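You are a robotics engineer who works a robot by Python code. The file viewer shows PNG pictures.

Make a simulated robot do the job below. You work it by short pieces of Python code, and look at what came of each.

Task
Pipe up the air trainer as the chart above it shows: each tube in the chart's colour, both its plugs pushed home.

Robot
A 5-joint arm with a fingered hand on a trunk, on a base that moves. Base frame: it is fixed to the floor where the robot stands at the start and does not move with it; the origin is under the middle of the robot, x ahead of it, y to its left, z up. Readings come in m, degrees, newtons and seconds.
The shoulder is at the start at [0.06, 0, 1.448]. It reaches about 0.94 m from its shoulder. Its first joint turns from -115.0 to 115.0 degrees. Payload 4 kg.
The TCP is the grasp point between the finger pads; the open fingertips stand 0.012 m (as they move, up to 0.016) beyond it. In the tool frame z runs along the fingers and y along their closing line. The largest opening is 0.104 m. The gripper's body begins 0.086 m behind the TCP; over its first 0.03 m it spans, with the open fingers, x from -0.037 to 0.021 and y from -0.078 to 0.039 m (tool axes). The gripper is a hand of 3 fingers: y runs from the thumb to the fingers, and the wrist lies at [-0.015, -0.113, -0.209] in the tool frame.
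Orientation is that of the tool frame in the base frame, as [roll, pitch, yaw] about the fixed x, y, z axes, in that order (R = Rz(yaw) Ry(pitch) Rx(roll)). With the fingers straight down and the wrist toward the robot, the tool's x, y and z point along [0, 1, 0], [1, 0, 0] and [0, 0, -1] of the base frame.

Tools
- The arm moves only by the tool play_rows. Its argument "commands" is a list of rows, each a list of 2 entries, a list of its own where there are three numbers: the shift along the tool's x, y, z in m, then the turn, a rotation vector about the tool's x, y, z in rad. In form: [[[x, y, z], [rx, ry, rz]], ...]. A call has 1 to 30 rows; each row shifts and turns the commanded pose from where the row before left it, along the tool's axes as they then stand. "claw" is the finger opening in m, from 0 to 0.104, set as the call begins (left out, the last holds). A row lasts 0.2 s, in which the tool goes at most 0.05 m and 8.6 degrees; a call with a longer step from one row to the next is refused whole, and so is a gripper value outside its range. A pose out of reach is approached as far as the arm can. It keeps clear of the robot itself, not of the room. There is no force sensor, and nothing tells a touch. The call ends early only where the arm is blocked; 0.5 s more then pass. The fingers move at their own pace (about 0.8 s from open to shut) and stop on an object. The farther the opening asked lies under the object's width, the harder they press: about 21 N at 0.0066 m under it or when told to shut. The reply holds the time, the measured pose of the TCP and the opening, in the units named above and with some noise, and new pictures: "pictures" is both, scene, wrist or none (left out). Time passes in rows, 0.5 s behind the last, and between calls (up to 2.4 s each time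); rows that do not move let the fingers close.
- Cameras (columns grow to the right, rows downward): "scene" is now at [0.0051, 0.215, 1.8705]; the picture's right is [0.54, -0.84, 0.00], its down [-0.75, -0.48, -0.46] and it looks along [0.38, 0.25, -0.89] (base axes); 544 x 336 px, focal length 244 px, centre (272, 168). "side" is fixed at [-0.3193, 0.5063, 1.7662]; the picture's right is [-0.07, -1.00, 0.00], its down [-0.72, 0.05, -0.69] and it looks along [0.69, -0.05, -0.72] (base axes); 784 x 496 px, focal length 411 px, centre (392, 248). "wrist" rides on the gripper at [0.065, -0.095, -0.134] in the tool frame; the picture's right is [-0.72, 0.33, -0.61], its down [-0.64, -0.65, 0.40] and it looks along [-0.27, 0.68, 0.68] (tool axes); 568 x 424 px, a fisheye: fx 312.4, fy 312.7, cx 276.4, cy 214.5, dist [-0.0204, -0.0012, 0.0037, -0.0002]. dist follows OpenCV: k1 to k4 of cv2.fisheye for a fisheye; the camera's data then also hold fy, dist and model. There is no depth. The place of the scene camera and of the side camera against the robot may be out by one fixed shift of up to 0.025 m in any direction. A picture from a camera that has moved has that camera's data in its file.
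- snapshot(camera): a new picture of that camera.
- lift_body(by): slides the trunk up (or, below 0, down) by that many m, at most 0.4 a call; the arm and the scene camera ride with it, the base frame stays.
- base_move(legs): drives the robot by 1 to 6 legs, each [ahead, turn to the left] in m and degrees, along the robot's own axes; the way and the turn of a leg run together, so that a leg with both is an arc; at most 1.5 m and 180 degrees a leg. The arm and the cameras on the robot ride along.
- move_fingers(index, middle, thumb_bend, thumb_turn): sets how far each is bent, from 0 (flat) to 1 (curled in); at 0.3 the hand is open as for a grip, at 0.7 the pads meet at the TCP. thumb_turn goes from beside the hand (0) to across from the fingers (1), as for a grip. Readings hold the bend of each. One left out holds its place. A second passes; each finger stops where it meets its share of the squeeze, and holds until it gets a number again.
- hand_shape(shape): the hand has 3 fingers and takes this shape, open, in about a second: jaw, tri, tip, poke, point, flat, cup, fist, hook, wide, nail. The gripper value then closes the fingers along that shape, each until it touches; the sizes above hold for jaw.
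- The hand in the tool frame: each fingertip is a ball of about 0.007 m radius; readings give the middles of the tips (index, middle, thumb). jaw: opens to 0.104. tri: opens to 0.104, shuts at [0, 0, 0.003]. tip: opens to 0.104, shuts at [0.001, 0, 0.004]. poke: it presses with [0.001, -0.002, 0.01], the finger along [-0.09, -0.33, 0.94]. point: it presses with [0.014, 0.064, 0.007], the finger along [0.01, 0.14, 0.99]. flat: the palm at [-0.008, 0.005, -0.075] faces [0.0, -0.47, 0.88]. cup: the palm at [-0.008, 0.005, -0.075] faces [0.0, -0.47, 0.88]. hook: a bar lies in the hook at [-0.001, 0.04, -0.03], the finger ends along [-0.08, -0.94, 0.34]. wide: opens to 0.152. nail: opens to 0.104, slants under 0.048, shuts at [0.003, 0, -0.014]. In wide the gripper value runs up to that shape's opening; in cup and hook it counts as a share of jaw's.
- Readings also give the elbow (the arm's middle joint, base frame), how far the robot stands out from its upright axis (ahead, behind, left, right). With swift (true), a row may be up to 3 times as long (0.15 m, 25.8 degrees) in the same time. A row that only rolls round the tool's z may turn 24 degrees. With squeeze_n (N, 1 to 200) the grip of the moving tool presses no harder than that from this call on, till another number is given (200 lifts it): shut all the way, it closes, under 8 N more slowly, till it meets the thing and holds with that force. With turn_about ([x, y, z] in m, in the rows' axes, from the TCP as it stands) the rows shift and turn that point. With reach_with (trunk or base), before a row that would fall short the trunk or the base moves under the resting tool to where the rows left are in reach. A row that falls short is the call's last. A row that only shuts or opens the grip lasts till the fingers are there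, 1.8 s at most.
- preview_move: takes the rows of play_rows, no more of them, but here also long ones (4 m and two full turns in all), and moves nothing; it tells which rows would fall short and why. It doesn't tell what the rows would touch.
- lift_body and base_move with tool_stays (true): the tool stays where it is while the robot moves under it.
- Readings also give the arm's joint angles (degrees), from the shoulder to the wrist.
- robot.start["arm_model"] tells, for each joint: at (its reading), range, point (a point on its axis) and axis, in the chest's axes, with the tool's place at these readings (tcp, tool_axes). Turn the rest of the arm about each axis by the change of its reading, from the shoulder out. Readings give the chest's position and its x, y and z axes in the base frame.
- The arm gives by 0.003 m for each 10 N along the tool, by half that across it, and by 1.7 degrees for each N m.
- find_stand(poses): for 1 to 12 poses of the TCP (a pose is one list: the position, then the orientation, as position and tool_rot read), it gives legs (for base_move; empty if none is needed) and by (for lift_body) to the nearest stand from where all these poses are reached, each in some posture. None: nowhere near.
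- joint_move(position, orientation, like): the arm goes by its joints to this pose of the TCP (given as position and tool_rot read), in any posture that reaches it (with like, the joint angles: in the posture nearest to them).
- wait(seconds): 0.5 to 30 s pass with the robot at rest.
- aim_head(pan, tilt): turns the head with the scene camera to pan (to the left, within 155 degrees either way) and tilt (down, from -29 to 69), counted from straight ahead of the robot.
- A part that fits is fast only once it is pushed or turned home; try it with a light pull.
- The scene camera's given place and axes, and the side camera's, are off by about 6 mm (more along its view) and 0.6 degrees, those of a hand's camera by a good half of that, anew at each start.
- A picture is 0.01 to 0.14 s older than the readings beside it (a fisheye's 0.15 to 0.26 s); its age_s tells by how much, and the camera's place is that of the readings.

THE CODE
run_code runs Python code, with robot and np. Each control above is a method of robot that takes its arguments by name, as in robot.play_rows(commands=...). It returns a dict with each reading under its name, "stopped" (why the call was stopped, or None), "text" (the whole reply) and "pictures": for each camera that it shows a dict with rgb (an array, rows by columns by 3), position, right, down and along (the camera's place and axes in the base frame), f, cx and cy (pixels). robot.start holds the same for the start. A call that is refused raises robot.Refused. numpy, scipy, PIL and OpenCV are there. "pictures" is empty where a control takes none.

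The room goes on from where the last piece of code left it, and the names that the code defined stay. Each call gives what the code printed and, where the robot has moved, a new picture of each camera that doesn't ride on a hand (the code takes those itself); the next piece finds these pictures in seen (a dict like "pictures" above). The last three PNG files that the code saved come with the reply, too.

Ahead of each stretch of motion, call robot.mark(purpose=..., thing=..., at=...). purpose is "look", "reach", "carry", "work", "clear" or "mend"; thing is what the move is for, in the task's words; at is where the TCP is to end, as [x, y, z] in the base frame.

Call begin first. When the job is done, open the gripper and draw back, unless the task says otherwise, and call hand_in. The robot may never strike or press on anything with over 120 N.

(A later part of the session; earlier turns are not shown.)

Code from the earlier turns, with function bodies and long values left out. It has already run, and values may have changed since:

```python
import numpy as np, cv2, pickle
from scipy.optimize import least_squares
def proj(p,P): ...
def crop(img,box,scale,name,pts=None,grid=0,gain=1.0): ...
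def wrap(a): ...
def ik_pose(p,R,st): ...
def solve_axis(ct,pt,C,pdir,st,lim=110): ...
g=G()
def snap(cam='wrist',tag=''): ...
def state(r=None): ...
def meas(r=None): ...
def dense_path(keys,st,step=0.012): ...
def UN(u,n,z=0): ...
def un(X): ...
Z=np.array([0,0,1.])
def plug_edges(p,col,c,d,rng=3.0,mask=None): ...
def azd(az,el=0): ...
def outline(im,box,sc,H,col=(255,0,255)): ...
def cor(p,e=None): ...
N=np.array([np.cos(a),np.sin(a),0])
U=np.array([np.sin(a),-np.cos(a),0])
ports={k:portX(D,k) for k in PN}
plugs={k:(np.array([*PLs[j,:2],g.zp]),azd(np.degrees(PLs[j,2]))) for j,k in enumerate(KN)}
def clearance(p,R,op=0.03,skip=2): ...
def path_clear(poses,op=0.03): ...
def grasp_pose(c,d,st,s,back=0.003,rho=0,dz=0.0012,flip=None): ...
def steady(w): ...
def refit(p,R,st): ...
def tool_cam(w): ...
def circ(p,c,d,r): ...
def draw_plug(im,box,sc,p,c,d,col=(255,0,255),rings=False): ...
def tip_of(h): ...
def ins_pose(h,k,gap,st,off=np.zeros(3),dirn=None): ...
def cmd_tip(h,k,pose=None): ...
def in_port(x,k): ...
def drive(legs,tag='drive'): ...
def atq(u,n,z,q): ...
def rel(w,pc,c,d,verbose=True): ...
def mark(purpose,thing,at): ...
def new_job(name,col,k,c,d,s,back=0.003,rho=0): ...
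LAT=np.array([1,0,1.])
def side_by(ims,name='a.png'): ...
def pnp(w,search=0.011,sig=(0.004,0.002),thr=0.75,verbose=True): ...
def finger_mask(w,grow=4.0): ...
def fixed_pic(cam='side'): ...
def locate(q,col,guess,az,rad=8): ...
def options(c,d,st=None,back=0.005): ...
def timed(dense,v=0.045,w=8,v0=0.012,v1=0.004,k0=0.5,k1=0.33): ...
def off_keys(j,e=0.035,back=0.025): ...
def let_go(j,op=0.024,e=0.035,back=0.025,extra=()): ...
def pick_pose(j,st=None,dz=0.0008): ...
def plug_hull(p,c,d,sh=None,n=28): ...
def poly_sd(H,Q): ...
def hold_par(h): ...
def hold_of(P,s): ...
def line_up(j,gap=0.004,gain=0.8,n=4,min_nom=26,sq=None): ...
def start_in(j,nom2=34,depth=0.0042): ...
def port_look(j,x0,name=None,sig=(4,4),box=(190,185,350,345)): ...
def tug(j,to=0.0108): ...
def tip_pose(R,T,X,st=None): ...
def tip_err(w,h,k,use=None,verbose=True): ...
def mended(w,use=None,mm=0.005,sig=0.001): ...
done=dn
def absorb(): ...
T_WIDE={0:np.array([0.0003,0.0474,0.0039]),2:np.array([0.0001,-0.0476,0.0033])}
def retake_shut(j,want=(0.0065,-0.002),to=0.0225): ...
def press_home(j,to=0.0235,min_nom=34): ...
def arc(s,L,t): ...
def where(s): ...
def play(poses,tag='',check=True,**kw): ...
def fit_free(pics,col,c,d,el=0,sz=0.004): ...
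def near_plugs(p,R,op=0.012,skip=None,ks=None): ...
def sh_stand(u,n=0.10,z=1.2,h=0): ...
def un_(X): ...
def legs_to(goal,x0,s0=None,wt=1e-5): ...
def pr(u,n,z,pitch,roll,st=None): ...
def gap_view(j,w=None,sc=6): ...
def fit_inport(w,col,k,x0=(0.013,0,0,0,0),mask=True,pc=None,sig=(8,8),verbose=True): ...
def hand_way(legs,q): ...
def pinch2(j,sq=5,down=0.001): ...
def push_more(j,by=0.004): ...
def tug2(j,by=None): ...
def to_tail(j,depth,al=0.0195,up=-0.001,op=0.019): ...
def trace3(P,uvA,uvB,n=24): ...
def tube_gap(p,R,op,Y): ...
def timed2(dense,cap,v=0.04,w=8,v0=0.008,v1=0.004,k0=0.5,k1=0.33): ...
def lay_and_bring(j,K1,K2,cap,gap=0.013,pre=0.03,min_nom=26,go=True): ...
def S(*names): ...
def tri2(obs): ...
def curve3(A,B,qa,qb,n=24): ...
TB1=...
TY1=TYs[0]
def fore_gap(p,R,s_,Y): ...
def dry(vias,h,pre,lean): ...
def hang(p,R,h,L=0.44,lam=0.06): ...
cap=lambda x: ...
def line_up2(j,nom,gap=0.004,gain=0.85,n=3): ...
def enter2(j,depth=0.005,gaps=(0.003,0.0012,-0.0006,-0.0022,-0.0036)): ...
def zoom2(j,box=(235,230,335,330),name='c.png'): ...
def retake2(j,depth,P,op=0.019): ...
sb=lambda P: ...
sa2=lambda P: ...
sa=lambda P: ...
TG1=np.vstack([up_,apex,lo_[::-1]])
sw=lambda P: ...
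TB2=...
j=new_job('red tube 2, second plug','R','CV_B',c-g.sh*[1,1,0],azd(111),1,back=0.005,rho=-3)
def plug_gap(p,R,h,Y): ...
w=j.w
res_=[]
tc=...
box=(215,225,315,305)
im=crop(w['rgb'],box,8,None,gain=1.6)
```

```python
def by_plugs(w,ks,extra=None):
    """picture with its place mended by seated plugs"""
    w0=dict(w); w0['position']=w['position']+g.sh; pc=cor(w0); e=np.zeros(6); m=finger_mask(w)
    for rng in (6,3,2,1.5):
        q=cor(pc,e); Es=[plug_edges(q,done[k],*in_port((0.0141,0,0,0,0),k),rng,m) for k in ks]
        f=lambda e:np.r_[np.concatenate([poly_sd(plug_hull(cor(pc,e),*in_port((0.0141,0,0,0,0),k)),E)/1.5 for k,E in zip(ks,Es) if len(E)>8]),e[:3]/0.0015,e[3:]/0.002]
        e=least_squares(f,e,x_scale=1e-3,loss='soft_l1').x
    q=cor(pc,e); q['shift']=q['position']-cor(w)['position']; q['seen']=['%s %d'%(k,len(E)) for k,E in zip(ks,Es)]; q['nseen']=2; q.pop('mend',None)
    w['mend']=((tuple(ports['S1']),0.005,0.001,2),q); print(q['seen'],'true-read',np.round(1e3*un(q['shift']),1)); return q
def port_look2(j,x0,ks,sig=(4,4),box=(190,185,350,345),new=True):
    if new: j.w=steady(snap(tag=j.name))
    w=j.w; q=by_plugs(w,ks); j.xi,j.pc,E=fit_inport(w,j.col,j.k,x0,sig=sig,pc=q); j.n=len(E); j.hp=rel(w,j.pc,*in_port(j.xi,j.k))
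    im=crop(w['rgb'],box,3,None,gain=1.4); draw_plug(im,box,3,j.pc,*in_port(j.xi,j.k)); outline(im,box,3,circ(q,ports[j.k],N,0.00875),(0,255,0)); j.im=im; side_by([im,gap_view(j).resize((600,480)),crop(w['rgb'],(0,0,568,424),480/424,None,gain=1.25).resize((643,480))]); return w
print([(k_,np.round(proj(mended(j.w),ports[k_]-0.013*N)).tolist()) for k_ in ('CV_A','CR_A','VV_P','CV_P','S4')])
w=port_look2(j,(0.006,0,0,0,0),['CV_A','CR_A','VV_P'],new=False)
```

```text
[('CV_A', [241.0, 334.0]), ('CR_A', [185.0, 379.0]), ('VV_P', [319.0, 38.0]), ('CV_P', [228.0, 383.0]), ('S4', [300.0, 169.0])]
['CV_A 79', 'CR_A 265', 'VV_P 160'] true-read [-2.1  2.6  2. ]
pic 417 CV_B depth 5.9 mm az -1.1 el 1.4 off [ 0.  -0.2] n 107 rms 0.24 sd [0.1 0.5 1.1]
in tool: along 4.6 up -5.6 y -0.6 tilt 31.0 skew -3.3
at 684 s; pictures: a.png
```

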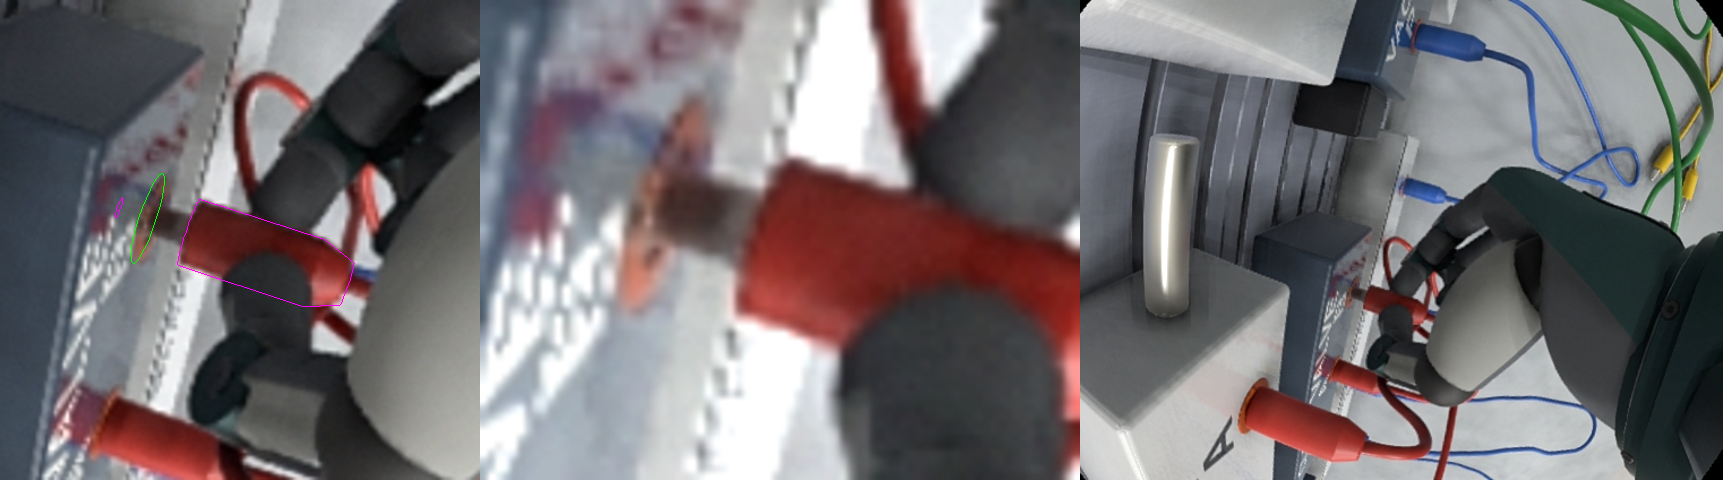

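```python
KS=['CV_A','CR_A','VV_P']
st=state(); p,R=g.cmd; by=0.0028
play([refit(p+N*x,R,st) for x in (by/3,2*by/3,by,by,by)],'push '+j.k,pictures='none')
w=port_look2(j,(0.0085,0,0,0,0),KS); print(g.last['grip_width'],np.round(1e3*un(meas()[0]-g.cmd[0]),1))
```

```text
['CV_A 73', 'CR_A 267', 'VV_P 160'] true-read [-2.   2.1  1.7]
pic 418 CV_B depth 7.1 mm az -1.1 el 2.0 off [-0.  -0.1] n 105 rms 0.22 sd [0.1 0.5 1.1]
in tool: along 4.2 up -5.0 y -1.0 tilt 30.9 skew -3.7
0.0042 [ 0.4 -0.6 -1.5]
at 685 s; pictures: scene, side, a.png
```

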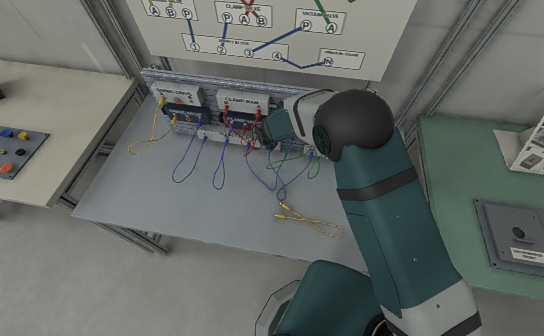

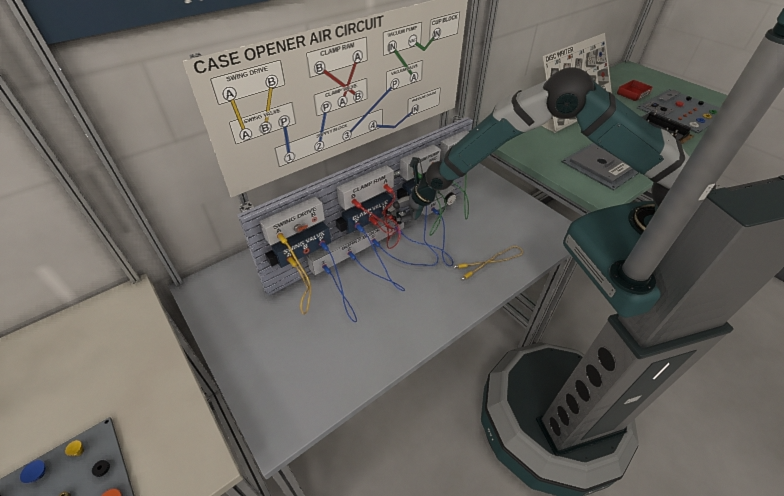

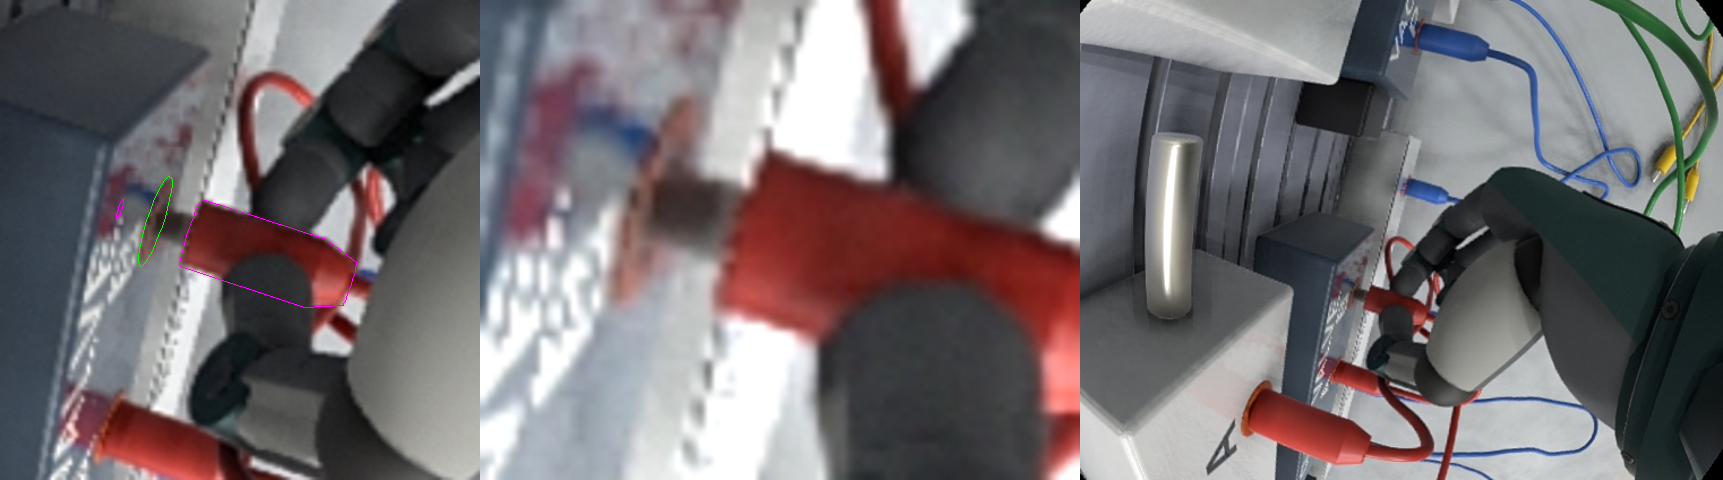

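```python
st=state(); p,R=g.cmd; c_,d_=in_port(j.xi,j.k); dv=un(p+R@j.hp[0]-c_); print('cmd - true',np.round(1e3*dv,1)); j.off=dv*LAT
j.h=hold_of((0.0068,-0.0022,0,35,-2.5),1); goal=ins_pose(j.h,j.k,-0.0071+0.002,st,UN(*j.off)); mark('mend','take '+j.name+' anew for the push',goal[0]); print(np.round(1e3*un(goal[0]-p),1))
first=refit(p-0.001*N,R,st); poses=[first]*2+[refit((first[0]+goal[0])/2,goal[1],st),goal,goal,goal]
play(poses,'retake '+j.k,claw=0.019,pictures='none'); w=port_look2(j,(0.007,0,0,0,0),KS,sig=(3,3))
```

```text
cmd - true [ 0.7 -1.8 -1.2]
[-2.4 -2.2  0.6]
['CV_A 44', 'CR_A 259', 'VV_P 162'] true-read [-2.   2.7  1.2]
pic 419 CV_B depth 7.1 mm az -1.0 el 3.6 off [ 0.  -0.2] n 128 rms 0.33 sd [0.1 0.6 1.1]
in tool: along 7.0 up -3.0 y 1.4 tilt 32.0 skew -5.1
at 687 s; pictures: scene, side, a.png
```

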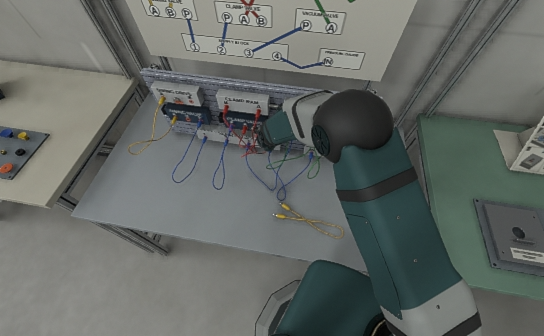

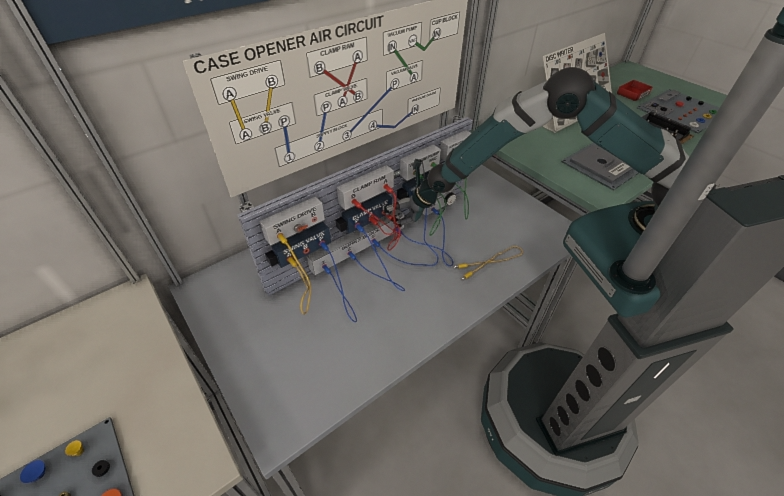

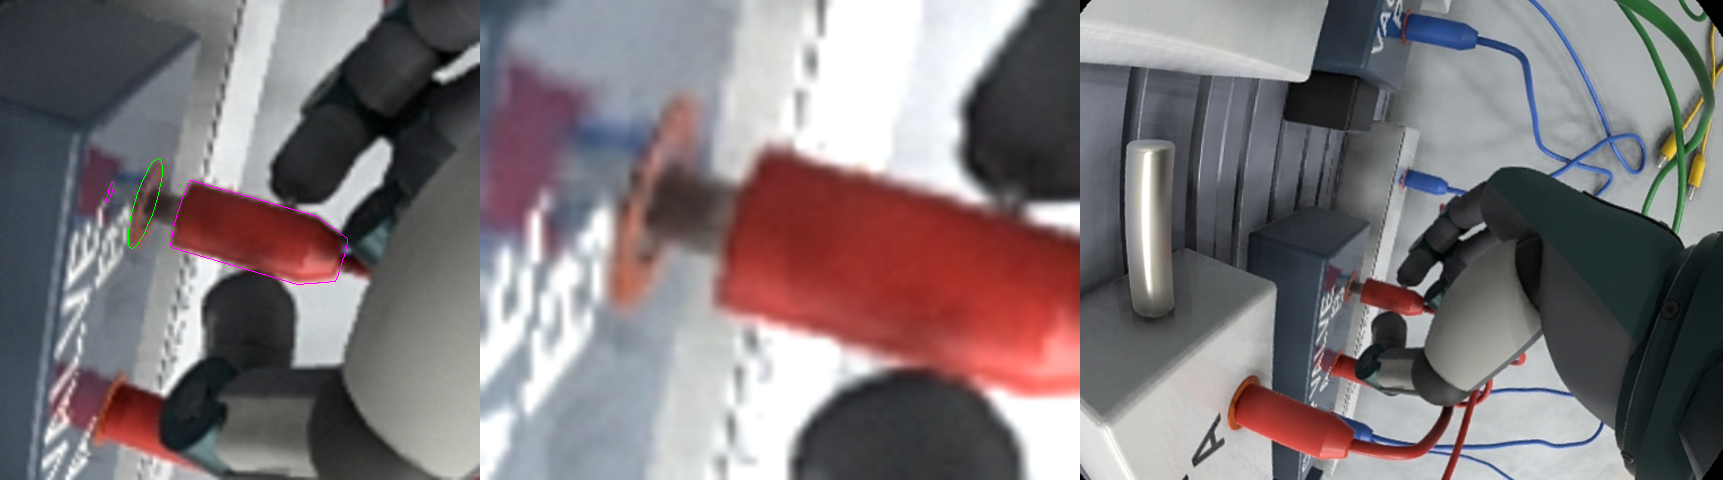

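```python
port_look0=port_look
def port_look(j,x0,name=None,sig=(4,4),box=(190,185,350,345)):
    if getattr(j,'ks',None): return port_look2(j,x0,j.ks,sig=sig,box=box)
    return port_look0(j,x0,name,sig,box)
j.ks=KS
w=retake_shut(j,want=(0.0068,-0.0022)); print(g.last['grip_width'])
P=hold_par(j.hp)
if P[1]>-0.0042 and j.n>50 and j.xi[0]>0.006:
    w=press_home(j,min_nom=36)
```

```text
shift [ 0.2  0.3 -2.2]
['CV_A 77', 'CR_A 263', 'VV_P 164'] true-read [-1.1  2.1  1.4]
pic 420 CV_B depth 7.1 mm az -1.9 el 2.5 off [-0.1 -0.1] n 113 rms 0.30 sd [0.1 0.6 1.1]
in tool: along 7.2 up -2.1 y -0.6 tilt 31.7 skew -3.6
0.0063
off [ 1.4 -0.  -2.2]
   behind cmd 5.0 mm, w 0.0063
['CV_A 58', 'CR_A 215', 'VV_P 167'] true-read [-0.9  1.7  1.3]
pic 421 CV_B depth 14.1 mm az 1.9 el 2.1 off [0.6 0.5] n 91 rms 0.31 sd [0.1 1.  1.9]
in tool: along 2.0 up -2.5 y -1.1 tilt 36.4 skew -6.1
at 692 s; pictures: scene, side, a.png
```

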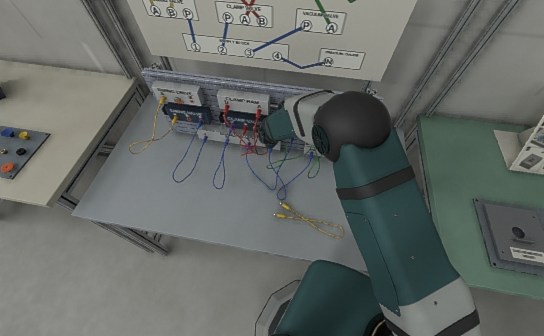

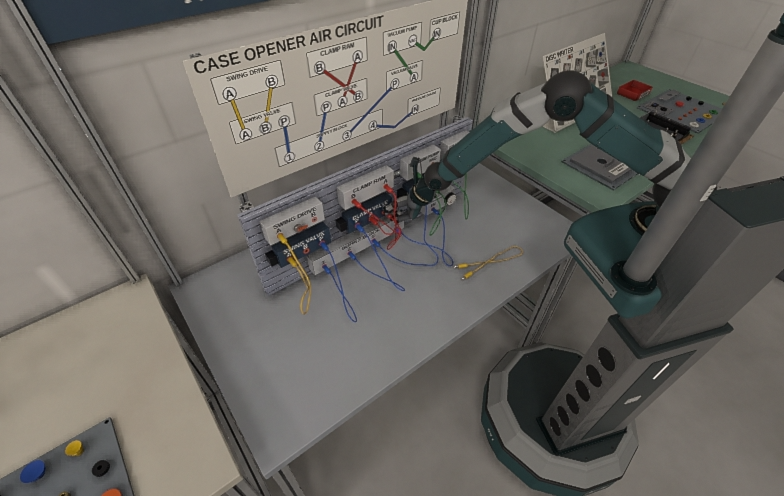

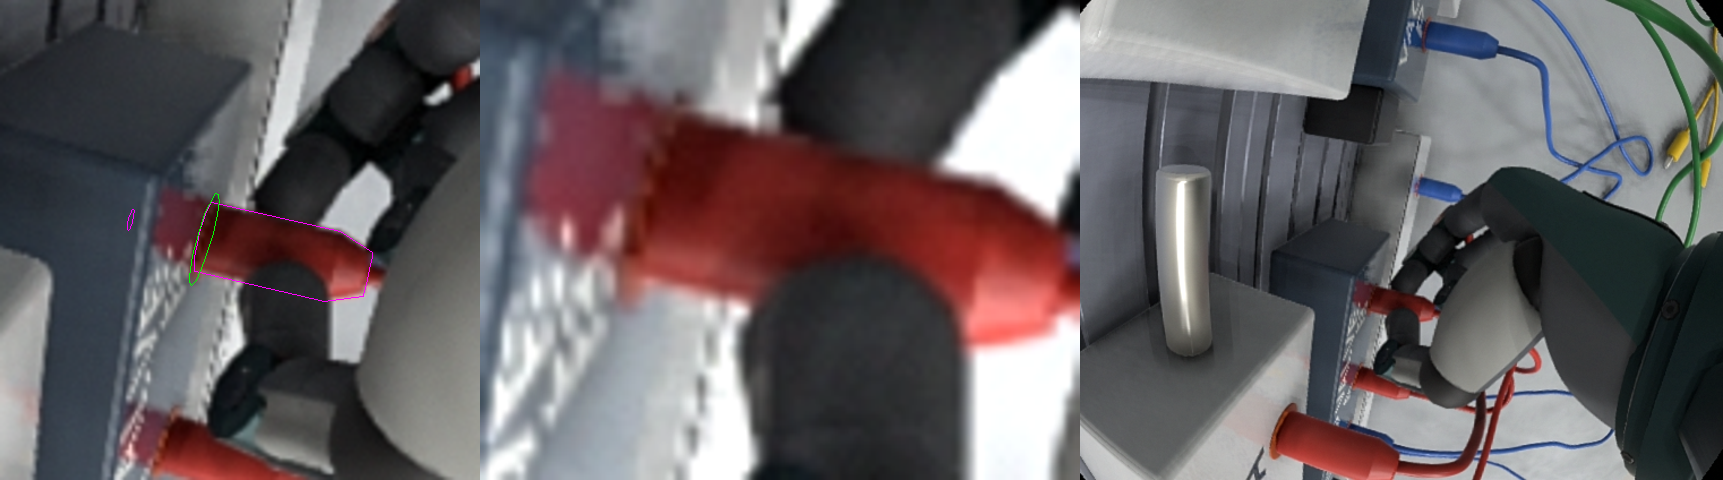

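```python
w=tug(j,to=0.009)
qs=snap('side'); qc=snap('scene')
side_by([crop(qs['rgb'],(345,175,435,265),8,None,gain=1.4),crop(qc['rgb'],(205,90,295,180),8,None,gain=1.4)],'b.png')
```

```text
ahead of cmd 2.9 mm, w 0.0050
['CV_A 51', 'CR_A 232', 'VV_P 166'] true-read [-1.5  2.   1.4]
pic 422 CV_B depth 13.8 mm az 0.2 el -1.9 off [0.1 0.5] n 92 rms 0.41 sd [0.1 0.9 1.6]
in tool: along 6.2 up -1.6 y -1.7 tilt 37.0 skew -1.8
at 693 s; pictures: scene, side, a.png, b.png
```

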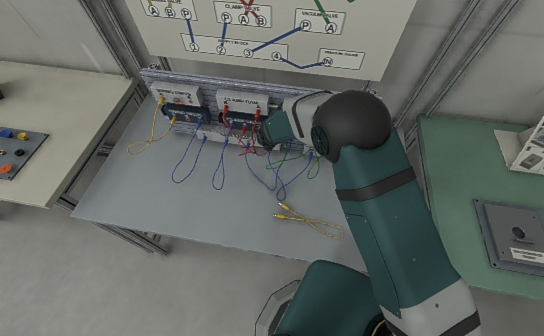

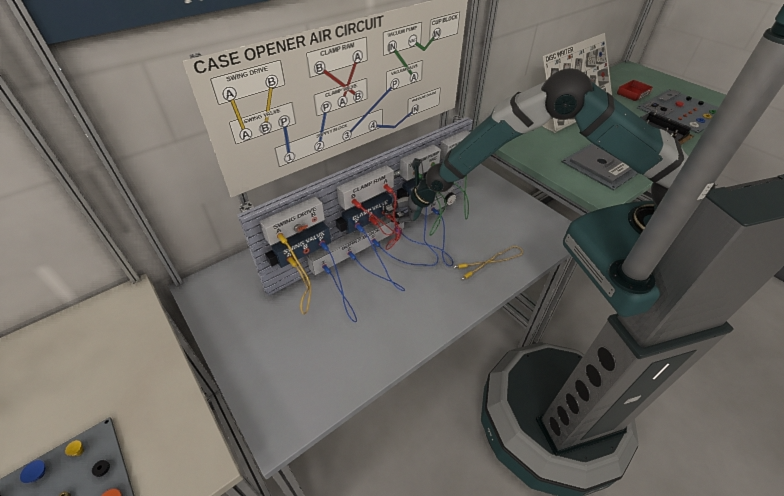

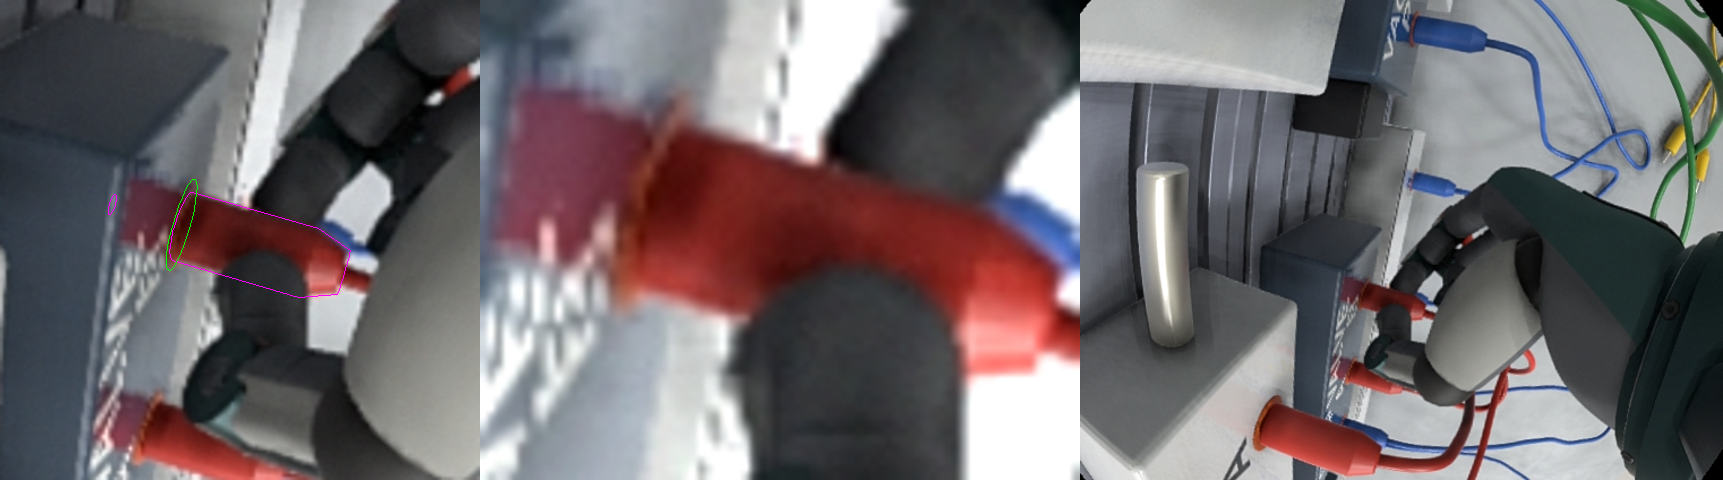

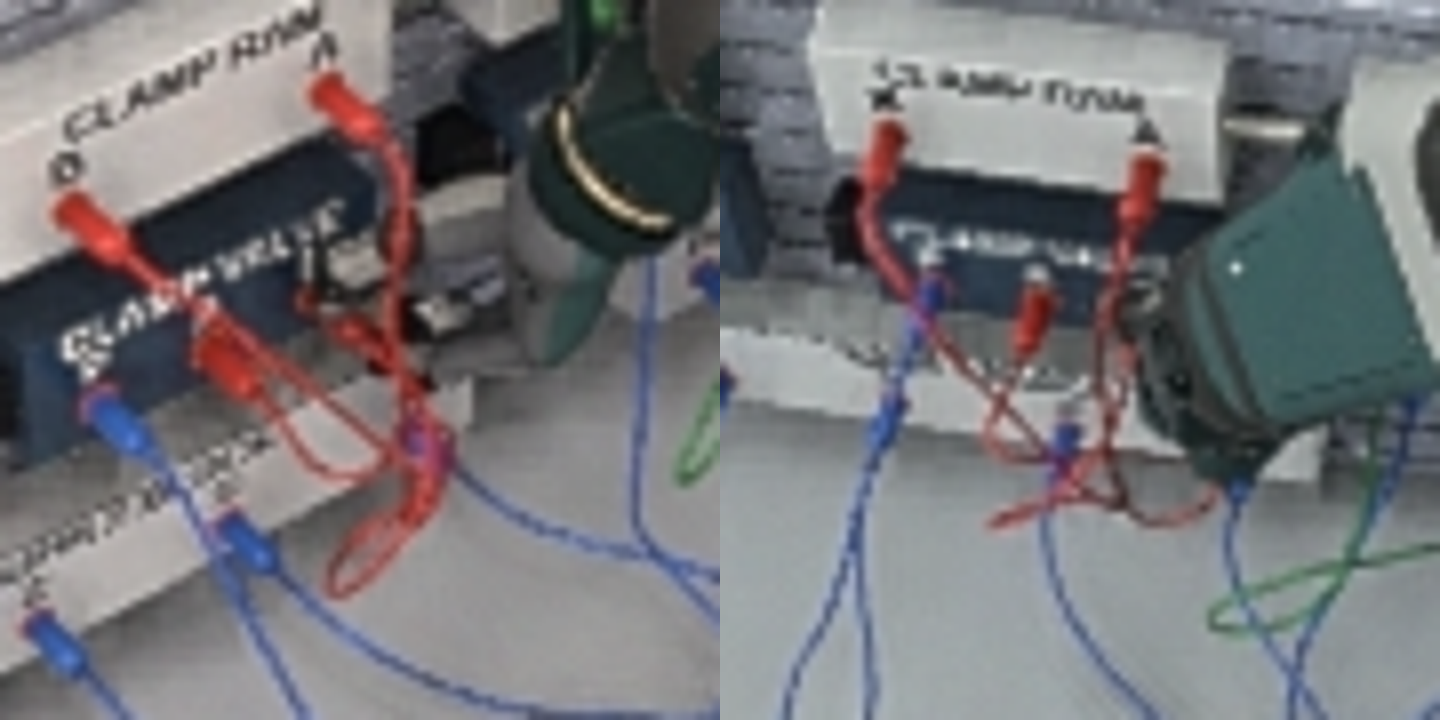

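```python
done['CV_B']='R'
Qs=fixed_pic(); ya=locate(Qs,'Y',plugs['Y2a'][0],62); yb=locate(Qs,'Y',plugs['Y2b'][0],92); plugs['Y2a']=ya; plugs['Y2b']=yb
S('gap_of','tip_pose'); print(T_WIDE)
z3=ports['SD_B'][2]; n0=un(ports['SD_B'])[1]; uB=un(ports['SD_B'])[0]
PTR=np.array([UN(uB-0.05,n0,z3),UN(uB-0.05,n0-0.028,z3),UN(uB-0.015,n0-0.028,z3-0.008)])
for u,n in ((0.08,0.17),(0.12,0.17),(0.16,0.17),(0.18,0.18)):
    s_=sh_stand(u,n,h=-18); print('stand',u,n); 
    for a in (62,55,50): print('   Y2a',a,end=''); options(ya[0],azd(a),s_)
    for th in (38,42,46,50):
        h=hold_of([0.003,-0.0035,0,th,-2],1); L=solve_axis(tip_of(h),h[1],ports['SV_B']+0.014*N,N,s_)
        if L: rho,p,R,q=L[0]; print('  ',th,'rho %.0f'%rho,np.round(q),'B1',tube_gap(p,R,0.012,TB1),'| Y1',tube_gap(p,R,0.012,TY1)[:8],'| ptr',tube_gap(p,R,0.012,PTR)[:9],near_plugs(p,R,0.012,'SV_B'),clearance(p,R,0.012)[2:])
```

```text
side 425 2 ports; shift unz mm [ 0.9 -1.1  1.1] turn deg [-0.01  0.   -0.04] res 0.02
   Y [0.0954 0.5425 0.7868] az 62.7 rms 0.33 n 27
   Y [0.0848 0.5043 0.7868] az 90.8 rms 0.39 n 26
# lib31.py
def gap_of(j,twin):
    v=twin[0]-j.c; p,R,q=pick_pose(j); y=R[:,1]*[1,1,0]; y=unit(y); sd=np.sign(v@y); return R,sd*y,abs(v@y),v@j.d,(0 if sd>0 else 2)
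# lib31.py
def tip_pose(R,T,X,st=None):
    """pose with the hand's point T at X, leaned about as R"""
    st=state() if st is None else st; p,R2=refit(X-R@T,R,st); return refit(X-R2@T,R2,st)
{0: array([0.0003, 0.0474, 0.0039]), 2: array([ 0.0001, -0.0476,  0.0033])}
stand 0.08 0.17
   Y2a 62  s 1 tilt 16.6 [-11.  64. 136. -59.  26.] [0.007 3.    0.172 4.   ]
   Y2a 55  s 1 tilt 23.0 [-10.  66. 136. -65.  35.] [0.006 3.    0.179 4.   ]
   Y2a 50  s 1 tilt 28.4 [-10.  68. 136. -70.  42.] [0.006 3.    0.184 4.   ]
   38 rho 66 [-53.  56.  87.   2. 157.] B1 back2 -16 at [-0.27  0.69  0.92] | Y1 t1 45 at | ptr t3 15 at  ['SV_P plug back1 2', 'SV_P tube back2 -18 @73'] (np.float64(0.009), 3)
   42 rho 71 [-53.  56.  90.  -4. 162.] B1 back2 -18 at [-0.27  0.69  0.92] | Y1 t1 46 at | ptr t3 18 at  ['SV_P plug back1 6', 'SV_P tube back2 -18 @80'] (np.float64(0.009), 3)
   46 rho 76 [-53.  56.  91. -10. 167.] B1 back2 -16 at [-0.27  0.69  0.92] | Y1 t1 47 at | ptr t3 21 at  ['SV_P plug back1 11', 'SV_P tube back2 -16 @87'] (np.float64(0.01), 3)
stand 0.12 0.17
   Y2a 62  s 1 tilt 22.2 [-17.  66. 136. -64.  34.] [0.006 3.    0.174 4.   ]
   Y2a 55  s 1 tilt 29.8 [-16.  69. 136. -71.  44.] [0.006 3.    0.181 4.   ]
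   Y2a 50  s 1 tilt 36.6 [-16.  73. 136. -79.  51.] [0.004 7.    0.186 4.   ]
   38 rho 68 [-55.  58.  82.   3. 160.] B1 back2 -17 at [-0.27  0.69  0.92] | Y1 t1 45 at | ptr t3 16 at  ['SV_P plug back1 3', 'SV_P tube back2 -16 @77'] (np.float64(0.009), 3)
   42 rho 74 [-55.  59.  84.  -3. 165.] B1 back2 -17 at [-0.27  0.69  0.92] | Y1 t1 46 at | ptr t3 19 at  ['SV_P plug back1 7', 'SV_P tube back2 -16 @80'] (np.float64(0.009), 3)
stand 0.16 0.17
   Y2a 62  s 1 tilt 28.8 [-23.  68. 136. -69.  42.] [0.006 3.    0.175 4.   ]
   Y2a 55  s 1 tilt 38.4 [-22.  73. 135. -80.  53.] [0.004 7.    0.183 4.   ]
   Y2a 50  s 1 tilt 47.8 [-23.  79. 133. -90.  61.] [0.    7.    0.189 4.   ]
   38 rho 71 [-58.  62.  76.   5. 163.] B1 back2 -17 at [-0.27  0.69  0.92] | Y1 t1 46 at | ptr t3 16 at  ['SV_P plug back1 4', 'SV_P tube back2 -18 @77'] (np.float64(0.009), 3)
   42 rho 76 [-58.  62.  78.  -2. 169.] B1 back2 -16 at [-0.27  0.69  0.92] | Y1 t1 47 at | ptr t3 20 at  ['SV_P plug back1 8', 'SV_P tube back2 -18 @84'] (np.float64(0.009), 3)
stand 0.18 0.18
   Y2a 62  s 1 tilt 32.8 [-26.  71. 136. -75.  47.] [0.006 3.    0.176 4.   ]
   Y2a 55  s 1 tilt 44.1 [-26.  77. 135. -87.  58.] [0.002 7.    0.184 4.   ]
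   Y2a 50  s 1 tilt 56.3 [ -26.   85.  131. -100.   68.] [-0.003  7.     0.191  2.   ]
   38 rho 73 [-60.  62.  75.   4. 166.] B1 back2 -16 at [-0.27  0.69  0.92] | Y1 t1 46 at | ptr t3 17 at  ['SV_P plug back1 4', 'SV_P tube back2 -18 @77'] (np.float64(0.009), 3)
at 693 s; pictures: none, as the robot has not moved
```

```python
sC=sh_stand(0.125,0.165,h=-18)
legs=legs_to(sC,[[0.0,-60],[-0.21,0],[0.0,64]])
T=pr(0.13,0.55,1.10,140,70); qT=ik_pose(*T,state())[0]; print(np.round(qT)); hand_way(legs,qT)
K=off_keys(j,0.028,0.03)+[pr(-0.015,0.685,0.99,152,149),pr(0.0,0.62,1.08,148,135),T]
for P_ in timed(dense_path(K,state(),0.004),v=0.035,v0=0.006,v1=0.02)[:14]: print(np.round(un(P_[0]),3),'G1',tube_gap(*P_,0.024,TG1),near_plugs(*P_,0.024,'CV_B'))
```

```text
[[0.032, -49.2], [-0.335, 6.8], [0.122, 46.1]] base [0.106 0.107] heading -18 shoulder [0.125 0.164]
   [(0.32, 0.13, -34.0), (0.32, 0.14, -46.0), (0.33, 0.14, -59.0), (0.34, 0.15, -71.0), (0.26, 0.12, -69.0), (0.18, 0.09, -68.0), (0.1, 0.05, -66.0), (0.03, 0.02, -64.0), (0.05, 0.03, -53.0), (0.08, 0.05, -41.0), (0.09, 0.08, -30.0), (0.11, 0.11, -18.0)]
[-46.  -2. 145.  -3.  70.]
(0.23 0.59 | 0.32 0.13 -34) (0.33 0.60 | 0.32 0.14 -46) (0.44 0.59 | 0.33 0.14 -59) (0.54 0.56 | 0.34 0.15 -71) (0.45 0.54 | 0.26 0.12 -69) (0.36 0.52 | 0.18 0.09 -68) (0.27 0.49 | 0.10 0.05 -66) (0.18 0.46 | 0.03 0.02 -64) (0.11 0.49 | 0.05 0.03 -53) (0.04 0.52 | 0.08 0.05 -41) (-0.03 0.53 | 0.09 0.08 -30) (-0.11 0.52 | 0.11 0.11 -18)
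[-0.046  0.749  0.929] G1 body 22 at [0.07 0.67 1.  ] []
[-0.037  0.744  0.934] G1 back1 15 at [0.07 0.66 1.  ] ['VP_IN tube body 8 @90']
[-0.03   0.728  0.938] G1 back1 3 at [0.07 0.66 0.99] ['VP_IN tube body 8 @90']
[-0.023  0.707  0.958] G1 back1 -0 at [0.07 0.66 0.99] []
[-0.017  0.689  0.984] G1 back1 -2 at [0.07 0.66 0.99] ['CR_A tube t2 8 @83']
[-0.012  0.67   1.011] G1 i3 10 at [0.07 0.66 0.99] []
[-0.007  0.651  1.037] G1 i3 26 at [0.07 0.66 1.  ] []
[0.003 0.631 1.06 ] G1 i3 43 at [0.07 0.67 1.  ] []
[0.018 0.616 1.074] G1 i3 58 at [0.07 0.67 1.  ] []
[0.034 0.604 1.081] G1 i3 72 at [0.07 0.67 1.  ] []
[0.051 0.594 1.087] G1 i3 86 at [0.07 0.67 1.  ] []
[0.068 0.584 1.09 ] G1 i2 100 at [0.07 0.67 1.  ] []
[0.085 0.574 1.093] G1 i2 113 at [0.07 0.67 1.  ] []
[0.103 0.565 1.096] G1 i2 128 at [0.07 0.67 1.  ] []
at 693 s; pictures: none, as the robot has not moved
```

```python
def end_of(legs):
    s=state()
    for L,t in legs: s=arc(s,L,t)
    return s
mk=lambda x:[[0.0,x[0]],[x[1],0.0],[x[2],wrap(sC[2]-state()[2])-x[0]]]
x=least_squares(lambda x:np.r_[(end_of(mk(x))[:2]-sC[:2])*1e3,(x[2]-0.06)*20],[-54,-0.27,0.06],x_scale=[1,0.01,0.01]).x
legs=[[round(float(a),3),round(float(b),1)] for a,b in mk(x)]; print(legs,where(end_of(legs)))
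jp=j; T=pr(0.15,0.56,1.10,140,70)
w=let_go(j,e=0.028,back=0.03,extra=[pr(-0.015,0.685,0.99,152,149),pr(0.0,0.62,1.08,148,135),T])
mark('reach','yellow tube 2, first plug',grasp_pose(ya[0],azd(52),sC,1,back=0.006,dz=0.0008)[0])
r=drive(legs)
w=steady(snap(tag='after drive')); pc=mended(w,mm=0.014,sig=0.006); print(pc['seen'],np.round(1e3*un(pc['shift']),1))
im=crop(w['rgb'],(0,0,568,424),2,None,gain=1.3)
for k_ in ports: outline(im,(0,0,568,424),2,circ(cor(w),ports[k_],N,0.00875),(0,255,0))
im.save('a.png')
```

```text
[[0.0, -55.9], [-0.257, 0.0], [0.06, 59.7]] base [0.106 0.108] heading -18 shoulder [0.125 0.165]
let go 17 min clearance table 0.109 panel 0.010
base [0.1142 0.1044] -17.41616124191728 shoulder [0.1321 0.1617 1.1985] tcp [-0.0839  0.5305  1.0984]
['SD_B 0.98', 'res 0.0'] [2.8 2.1 1.4]
at 703 s; pictures: scene, side, a.png
```

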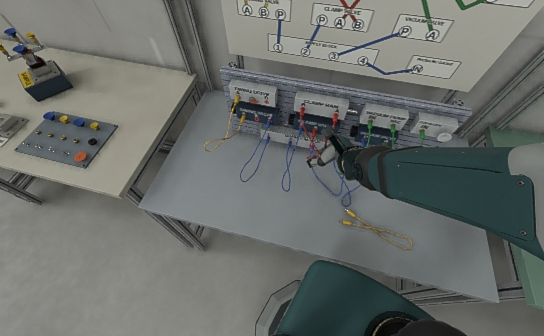

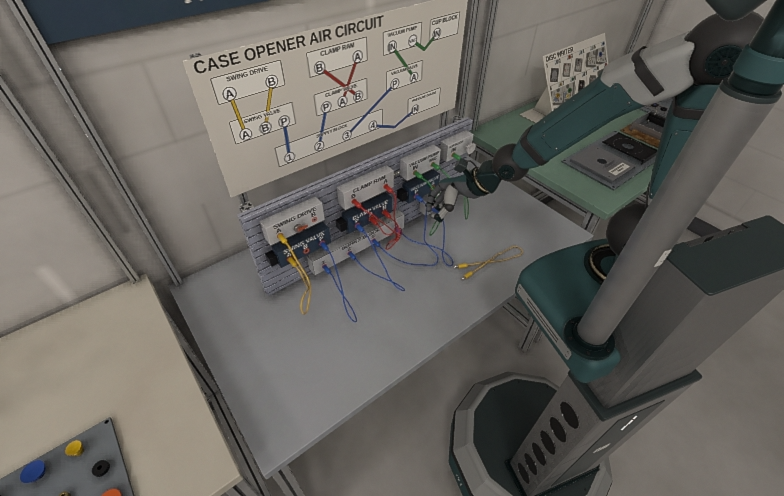

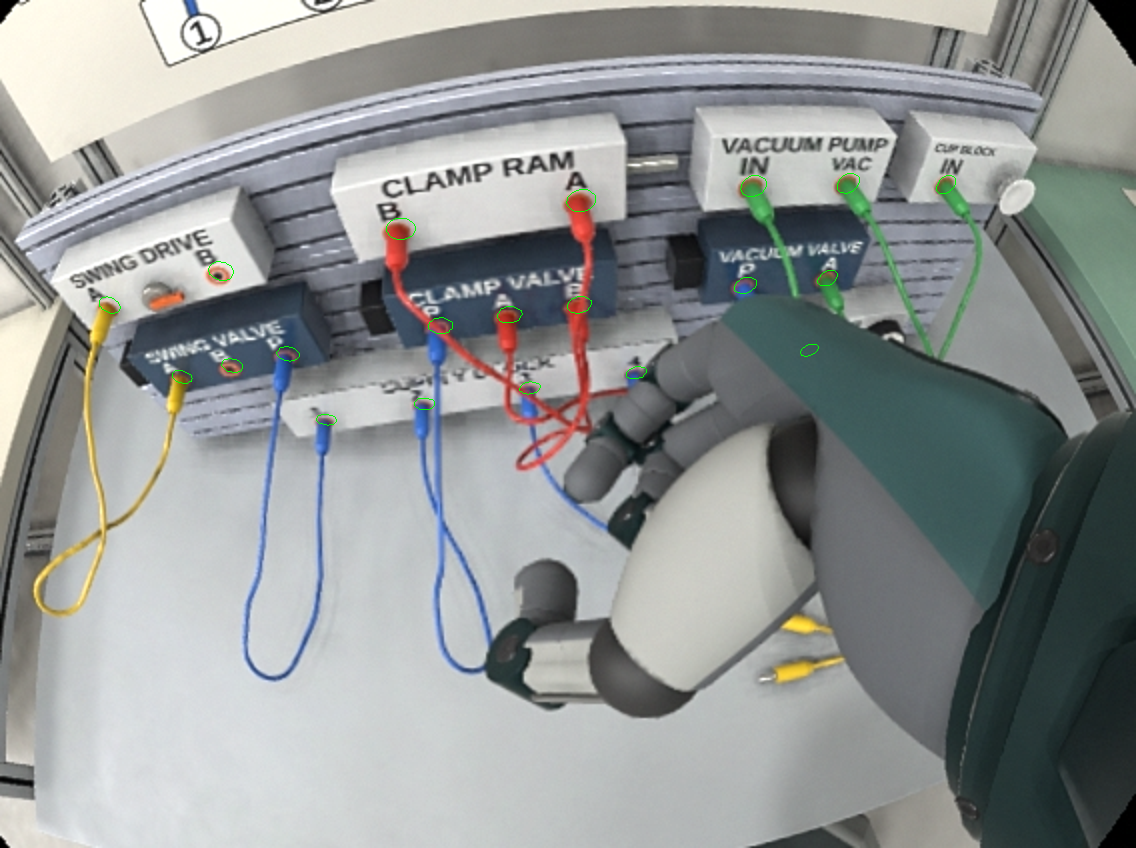

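```python
pc=by_plugs(w,['SD_A','SV_A','SV_P','S1','S2','CR_B','CR_A','CV_A','VP_IN','VP_VAC','CB_IN']); g.sh=pc['shift'].copy()
Qs=snap('side'); Qs,obs_=pnp(Qs,search=0.02,sig=(0.012,0.01),thr=0.5); qc=snap('scene')
side_by([crop(Qs['rgb'],(410,170,540,300),6,None,gain=1.35,grid=20),crop(qc['rgb'],(300,130,430,260),6,None,gain=1.35,grid=20)])
fb=fit_free([Qs,pc],'Y',*plugs['Y2b'])
st=state()
for a in (55,52,50): print(a,end=''); options(plugs['Y2a'][0],azd(a))
```

```text
['SD_A 52', 'SV_A 49', 'SV_P 50', 'S1 45', 'S2 47', 'CR_B 58', 'CR_A 59', 'CV_A 53', 'VP_IN 58', 'VP_VAC 56', 'CB_IN 52'] true-read [2.6 2.2 0.3]
side 429 2 ports; shift unz mm [ 0.9 -1.   0.9] turn deg [-0.01 -0.   -0.03] res 0.02
free fit [0.0846 0.5063 0.7845] az 90.3 el 12.2 [25, 47] rms 0.28 sd [0.4 0.3 1.1 1.  3. ]
55  s 1 tilt 32.2 [-18.  69. 135. -72.  46.] [0.006 3.    0.181 4.   ]
52  s 1 tilt 36.4 [-18.  72. 135. -77.  51.] [0.004 7.    0.185 4.   ]
50  s 1 tilt 39.6 [-18.  74. 134. -80.  54.] [0.003 7.    0.187 4.   ]
at 703 s; pictures: a.png
```

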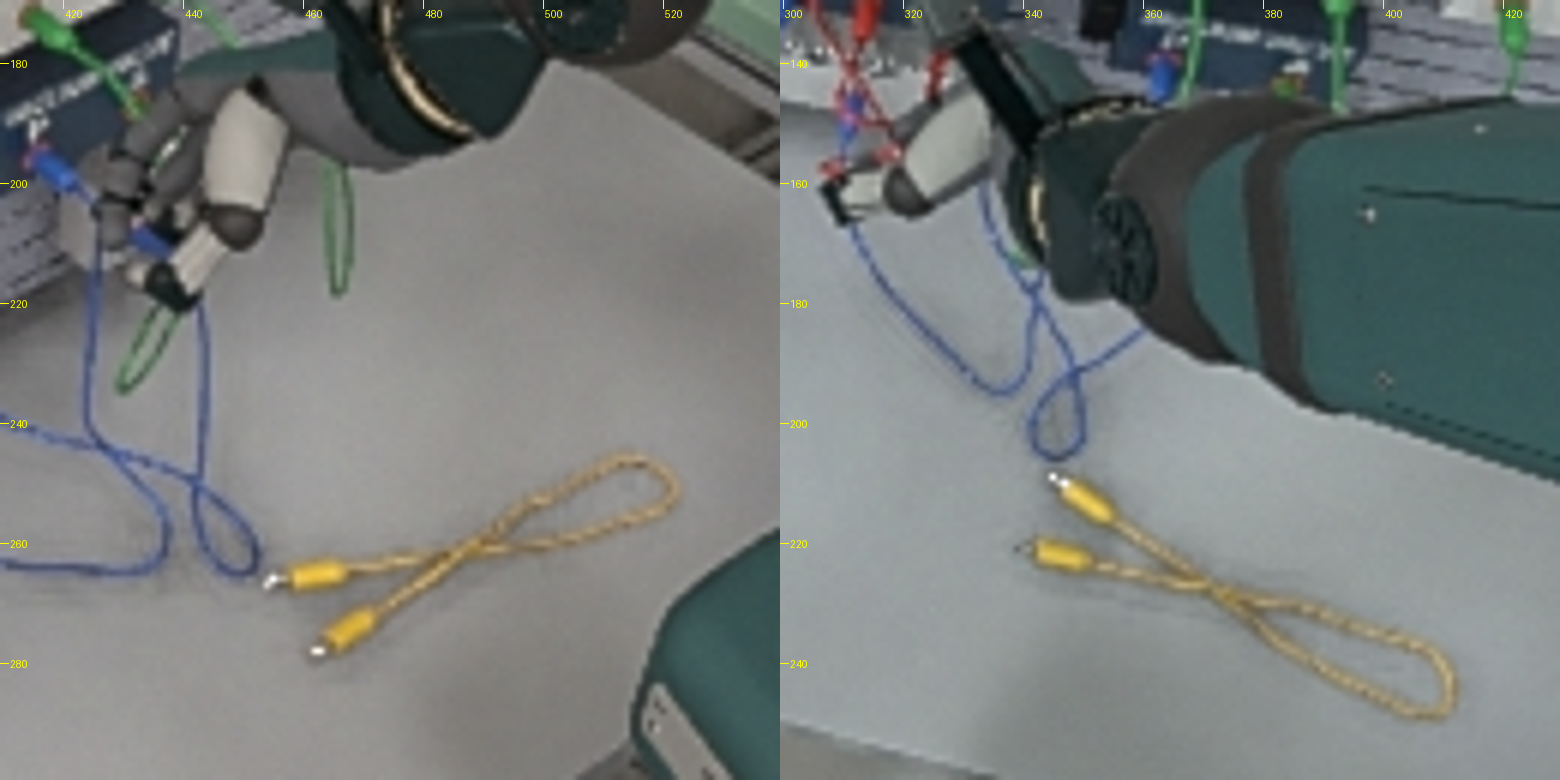

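```python
print(absorb()); ya,yb=plugs['Y2a'],plugs['Y2b']; print(un(ya[0]),un(yb[0]))
j=new_job('yellow tube 2, first plug','Y','SV_B',ya[0],azd(51.5),1,back=0.006)
p,R,q=pick_pose(j); st=state(); X0=(ya[0]+yb[0])/2+0.002*U; goal=tip_pose(R,T_WIDE[2],X0+Z*0.026); qg=ik_pose(*goal,st)[0]; q0=ik_pose(*g.cmd,st)[0]
print(np.round(q0),np.round(qg),un(goal[0]))
keys=[g.cmd,atq(0.06,0.50,1.02,q0+0.5*(qg-q0)),refit(goal[0]+Z*0.08-0.03*N,goal[1],st),goal]
poses=timed(dense_path(keys,st,0.005),v=0.045,v0=0.012,v1=0.006); print(len(poses),path_clear(poses,0.08))
for P_ in poses[::2]: print(np.round(un(P_[0]),3),np.round(ik_pose(*P_,st)[0]),tube_gap(*P_,0.08,TG1))
```

```text
world shifted by mm [-2.6 -2.2  0. ] total [-0.8 -2.7  0. ]
[0.0026 0.0022 0.    ]
[0.0928 0.5403 0.7868] [0.0822 0.5021 0.7868]
[-43.  -1. 144.  -3.  70.] [-14.  63. 139. -73.  47.] [0.1212 0.5566 0.8172]
JOINT RANGE [-42.562   -1.4069 139.1946 -72.6914  46.9338] [-13.6418  62.9877 161.1231  -3.2005  69.7478]
14 min clearance table 0.044 panel 0.150
[-0.071  0.528  1.092] [-41.  -1. 146.  -6.  69.] i3 147 at [0.07 0.67 1.  ]
[-0.02   0.517  1.063] [-35.  -1. 154. -16.  65.] i3 115 at [0.07 0.66 0.99]
[0.049 0.507 1.015] [-25.   9. 161. -35.  58.] i2 99 at [0.07 0.65 0.98]
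[0.096 0.516 0.947] [-17.  32. 158. -59.  51.] i2 95 at [0.09 0.65 0.95]
[0.119 0.534 0.881] [-14.  50. 150. -70.  47.] i3 98 at [0.11 0.66 0.94]
[0.121 0.547 0.844] [-14.  58. 144. -72.  47.] i3 102 at [0.14 0.68 0.93]
[0.121 0.554 0.824] [-14.  62. 140. -73.  47.] i3 107 at [0.14 0.68 0.93]
at 703 s; pictures: none, as the robot has not moved
```

```python
keys=[g.cmd,pr(-0.06,0.515,0.97,140,64),pr(0.03,0.52,0.89,138,55),refit(goal[0]+Z*0.035-0.012*N,goal[1],st),goal]
poses=timed(dense_path(keys,st,0.005),v=0.045,v0=0.012,v1=0.006); print(len(poses),path_clear(poses,0.08))
for P_ in poses: print(np.round(un(P_[0]),3),np.round(ik_pose(*P_,st)[0]),tube_gap(*P_,0.08,TG1),'|',tube_gap(*P_,0.08,TB2))
```

```text
JOINT RANGE [-42.5623  -1.2264 139.1946 -72.6914  47.0323] [-13.7124  62.9877 150.68    -3.2005  69.7478]
14 min clearance table 0.044 panel 0.150
[-0.081  0.529  1.084] [-42.   1. 145.  -6.  69.] i3 148 at [0.07 0.67 1.  ] | i2 207 at [-0.15  0.67  0.92]
[-0.077  0.526  1.062] [-42.   4. 147. -11.  68.] i3 136 at [0.07 0.66 0.99] | i2 193 at [-0.15  0.66  0.91]
[-0.07   0.522  1.027] [-41.  10. 149. -19.  66.] i2 110 at [0.01 0.61 0.92] | i2 175 at [-0.15  0.65  0.9 ]
[-0.057  0.518  0.987] [-40.  19. 150. -29.  64.] i3 74 at [0.01 0.61 0.92] | i1 161 at [-0.16  0.62  0.89]
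[-0.036  0.517  0.952] [-37.  27. 151. -38.  62.] i3 44 at [0.01 0.61 0.92] | i1 159 at [-0.14  0.55  0.85]
[-0.006  0.518  0.922] [-33.  34. 151. -46.  59.] i3 35 at [0.03 0.62 0.92] | t1 160 at [-0.14  0.55  0.85]
[0.028 0.522 0.897] [-28.  41. 150. -54.  55.] i3 43 at [0.05 0.63 0.92] | t1 169 at [-0.14  0.55  0.85]
[0.062 0.529 0.877] [-23.  47. 149. -61.  52.] i2 67 at [0.05 0.63 0.92] | t1 188 at [-0.14  0.55  0.85]
[0.089 0.536 0.865] [-18.  52. 147. -67.  50.] i3 86 at [0.1  0.66 0.94] | t2 203 at [-0.14  0.55  0.85]
[0.108 0.542 0.854] [-16.  55. 146. -70.  48.] i3 95 at [0.12 0.67 0.94] | t2 214 at [-0.14  0.55  0.85]
[0.118 0.547 0.843] [-14.  58. 144. -72.  47.] i3 101 at [0.14 0.68 0.93] | t2 220 at [-0.14  0.55  0.85]
[0.121 0.552 0.832] [-14.  60. 142. -73.  47.] i3 104 at [0.14 0.68 0.93] | t2 221 at [-0.14  0.55  0.85]
[0.121 0.554 0.824] [-14.  62. 140. -73.  47.] i3 107 at [0.14 0.68 0.93] | t2 221 at [-0.14  0.55  0.85]
[0.121 0.557 0.817] [-14.  63. 139. -73.  47.] i3 110 at [0.14 0.68 0.93] | t2 220 at [-0.14  0.55  0.85]
at 703 s; pictures: none, as the robot has not moved
```

```python
import io,contextlib
best=[]
for z1 in (0.92,0.95):
  for u1 in (-0.11,-0.08):
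    for n1 in (0.52,0.54):
      for pt in (140,155):
        keys=[g.cmd,pr(u1,n1,z1,pt,64),pr(0.02,0.535,0.86,(pt+130)/2,55),refit(goal[0]+Z*0.022-0.008*N,goal[1],st),goal]
        with contextlib.redirect_stdout(io.StringIO()): poses=timed(dense_path(keys,st,0.005),v=0.045,v0=0.012,v1=0.006)
        J3=max(ik_pose(*P_,st)[0][2] for P_ in poses); gp=min(int(tube_gap(*P_,0.08,Y_).split()[1]) for P_ in poses for Y_ in (TG1,TB2))
        print(z1,u1,n1,pt,'J3 %.1f gap %d'%(J3,gp),len(poses))
```

```text
0.92 -0.11 0.52 140 J3 145.8 gap 18 15
0.92 -0.11 0.52 155 J3 144.1 gap 18 15
0.92 -0.11 0.54 140 J3 144.9 gap 12 15
0.92 -0.11 0.54 155 J3 144.1 gap 11 15
0.92 -0.08 0.52 140 J3 147.0 gap 16 14
0.92 -0.08 0.52 155 J3 144.3 gap 17 14
0.92 -0.08 0.54 140 J3 145.7 gap 5 14
0.92 -0.08 0.54 155 J3 144.1 gap 5 14
0.95 -0.11 0.52 140 J3 145.9 gap 13 14
0.95 -0.11 0.52 155 J3 144.1 gap 14 14
0.95 -0.11 0.54 140 J3 145.2 gap 5 14
0.95 -0.11 0.54 155 J3 144.1 gap 5 14
0.95 -0.08 0.52 140 J3 147.4 gap 14 14
0.95 -0.08 0.52 155 J3 144.2 gap 13 14
0.95 -0.08 0.54 140 J3 145.6 gap 4 14
0.95 -0.08 0.54 155 J3 144.1 gap 4 14
at 703 s; pictures: none, as the robot has not moved
```

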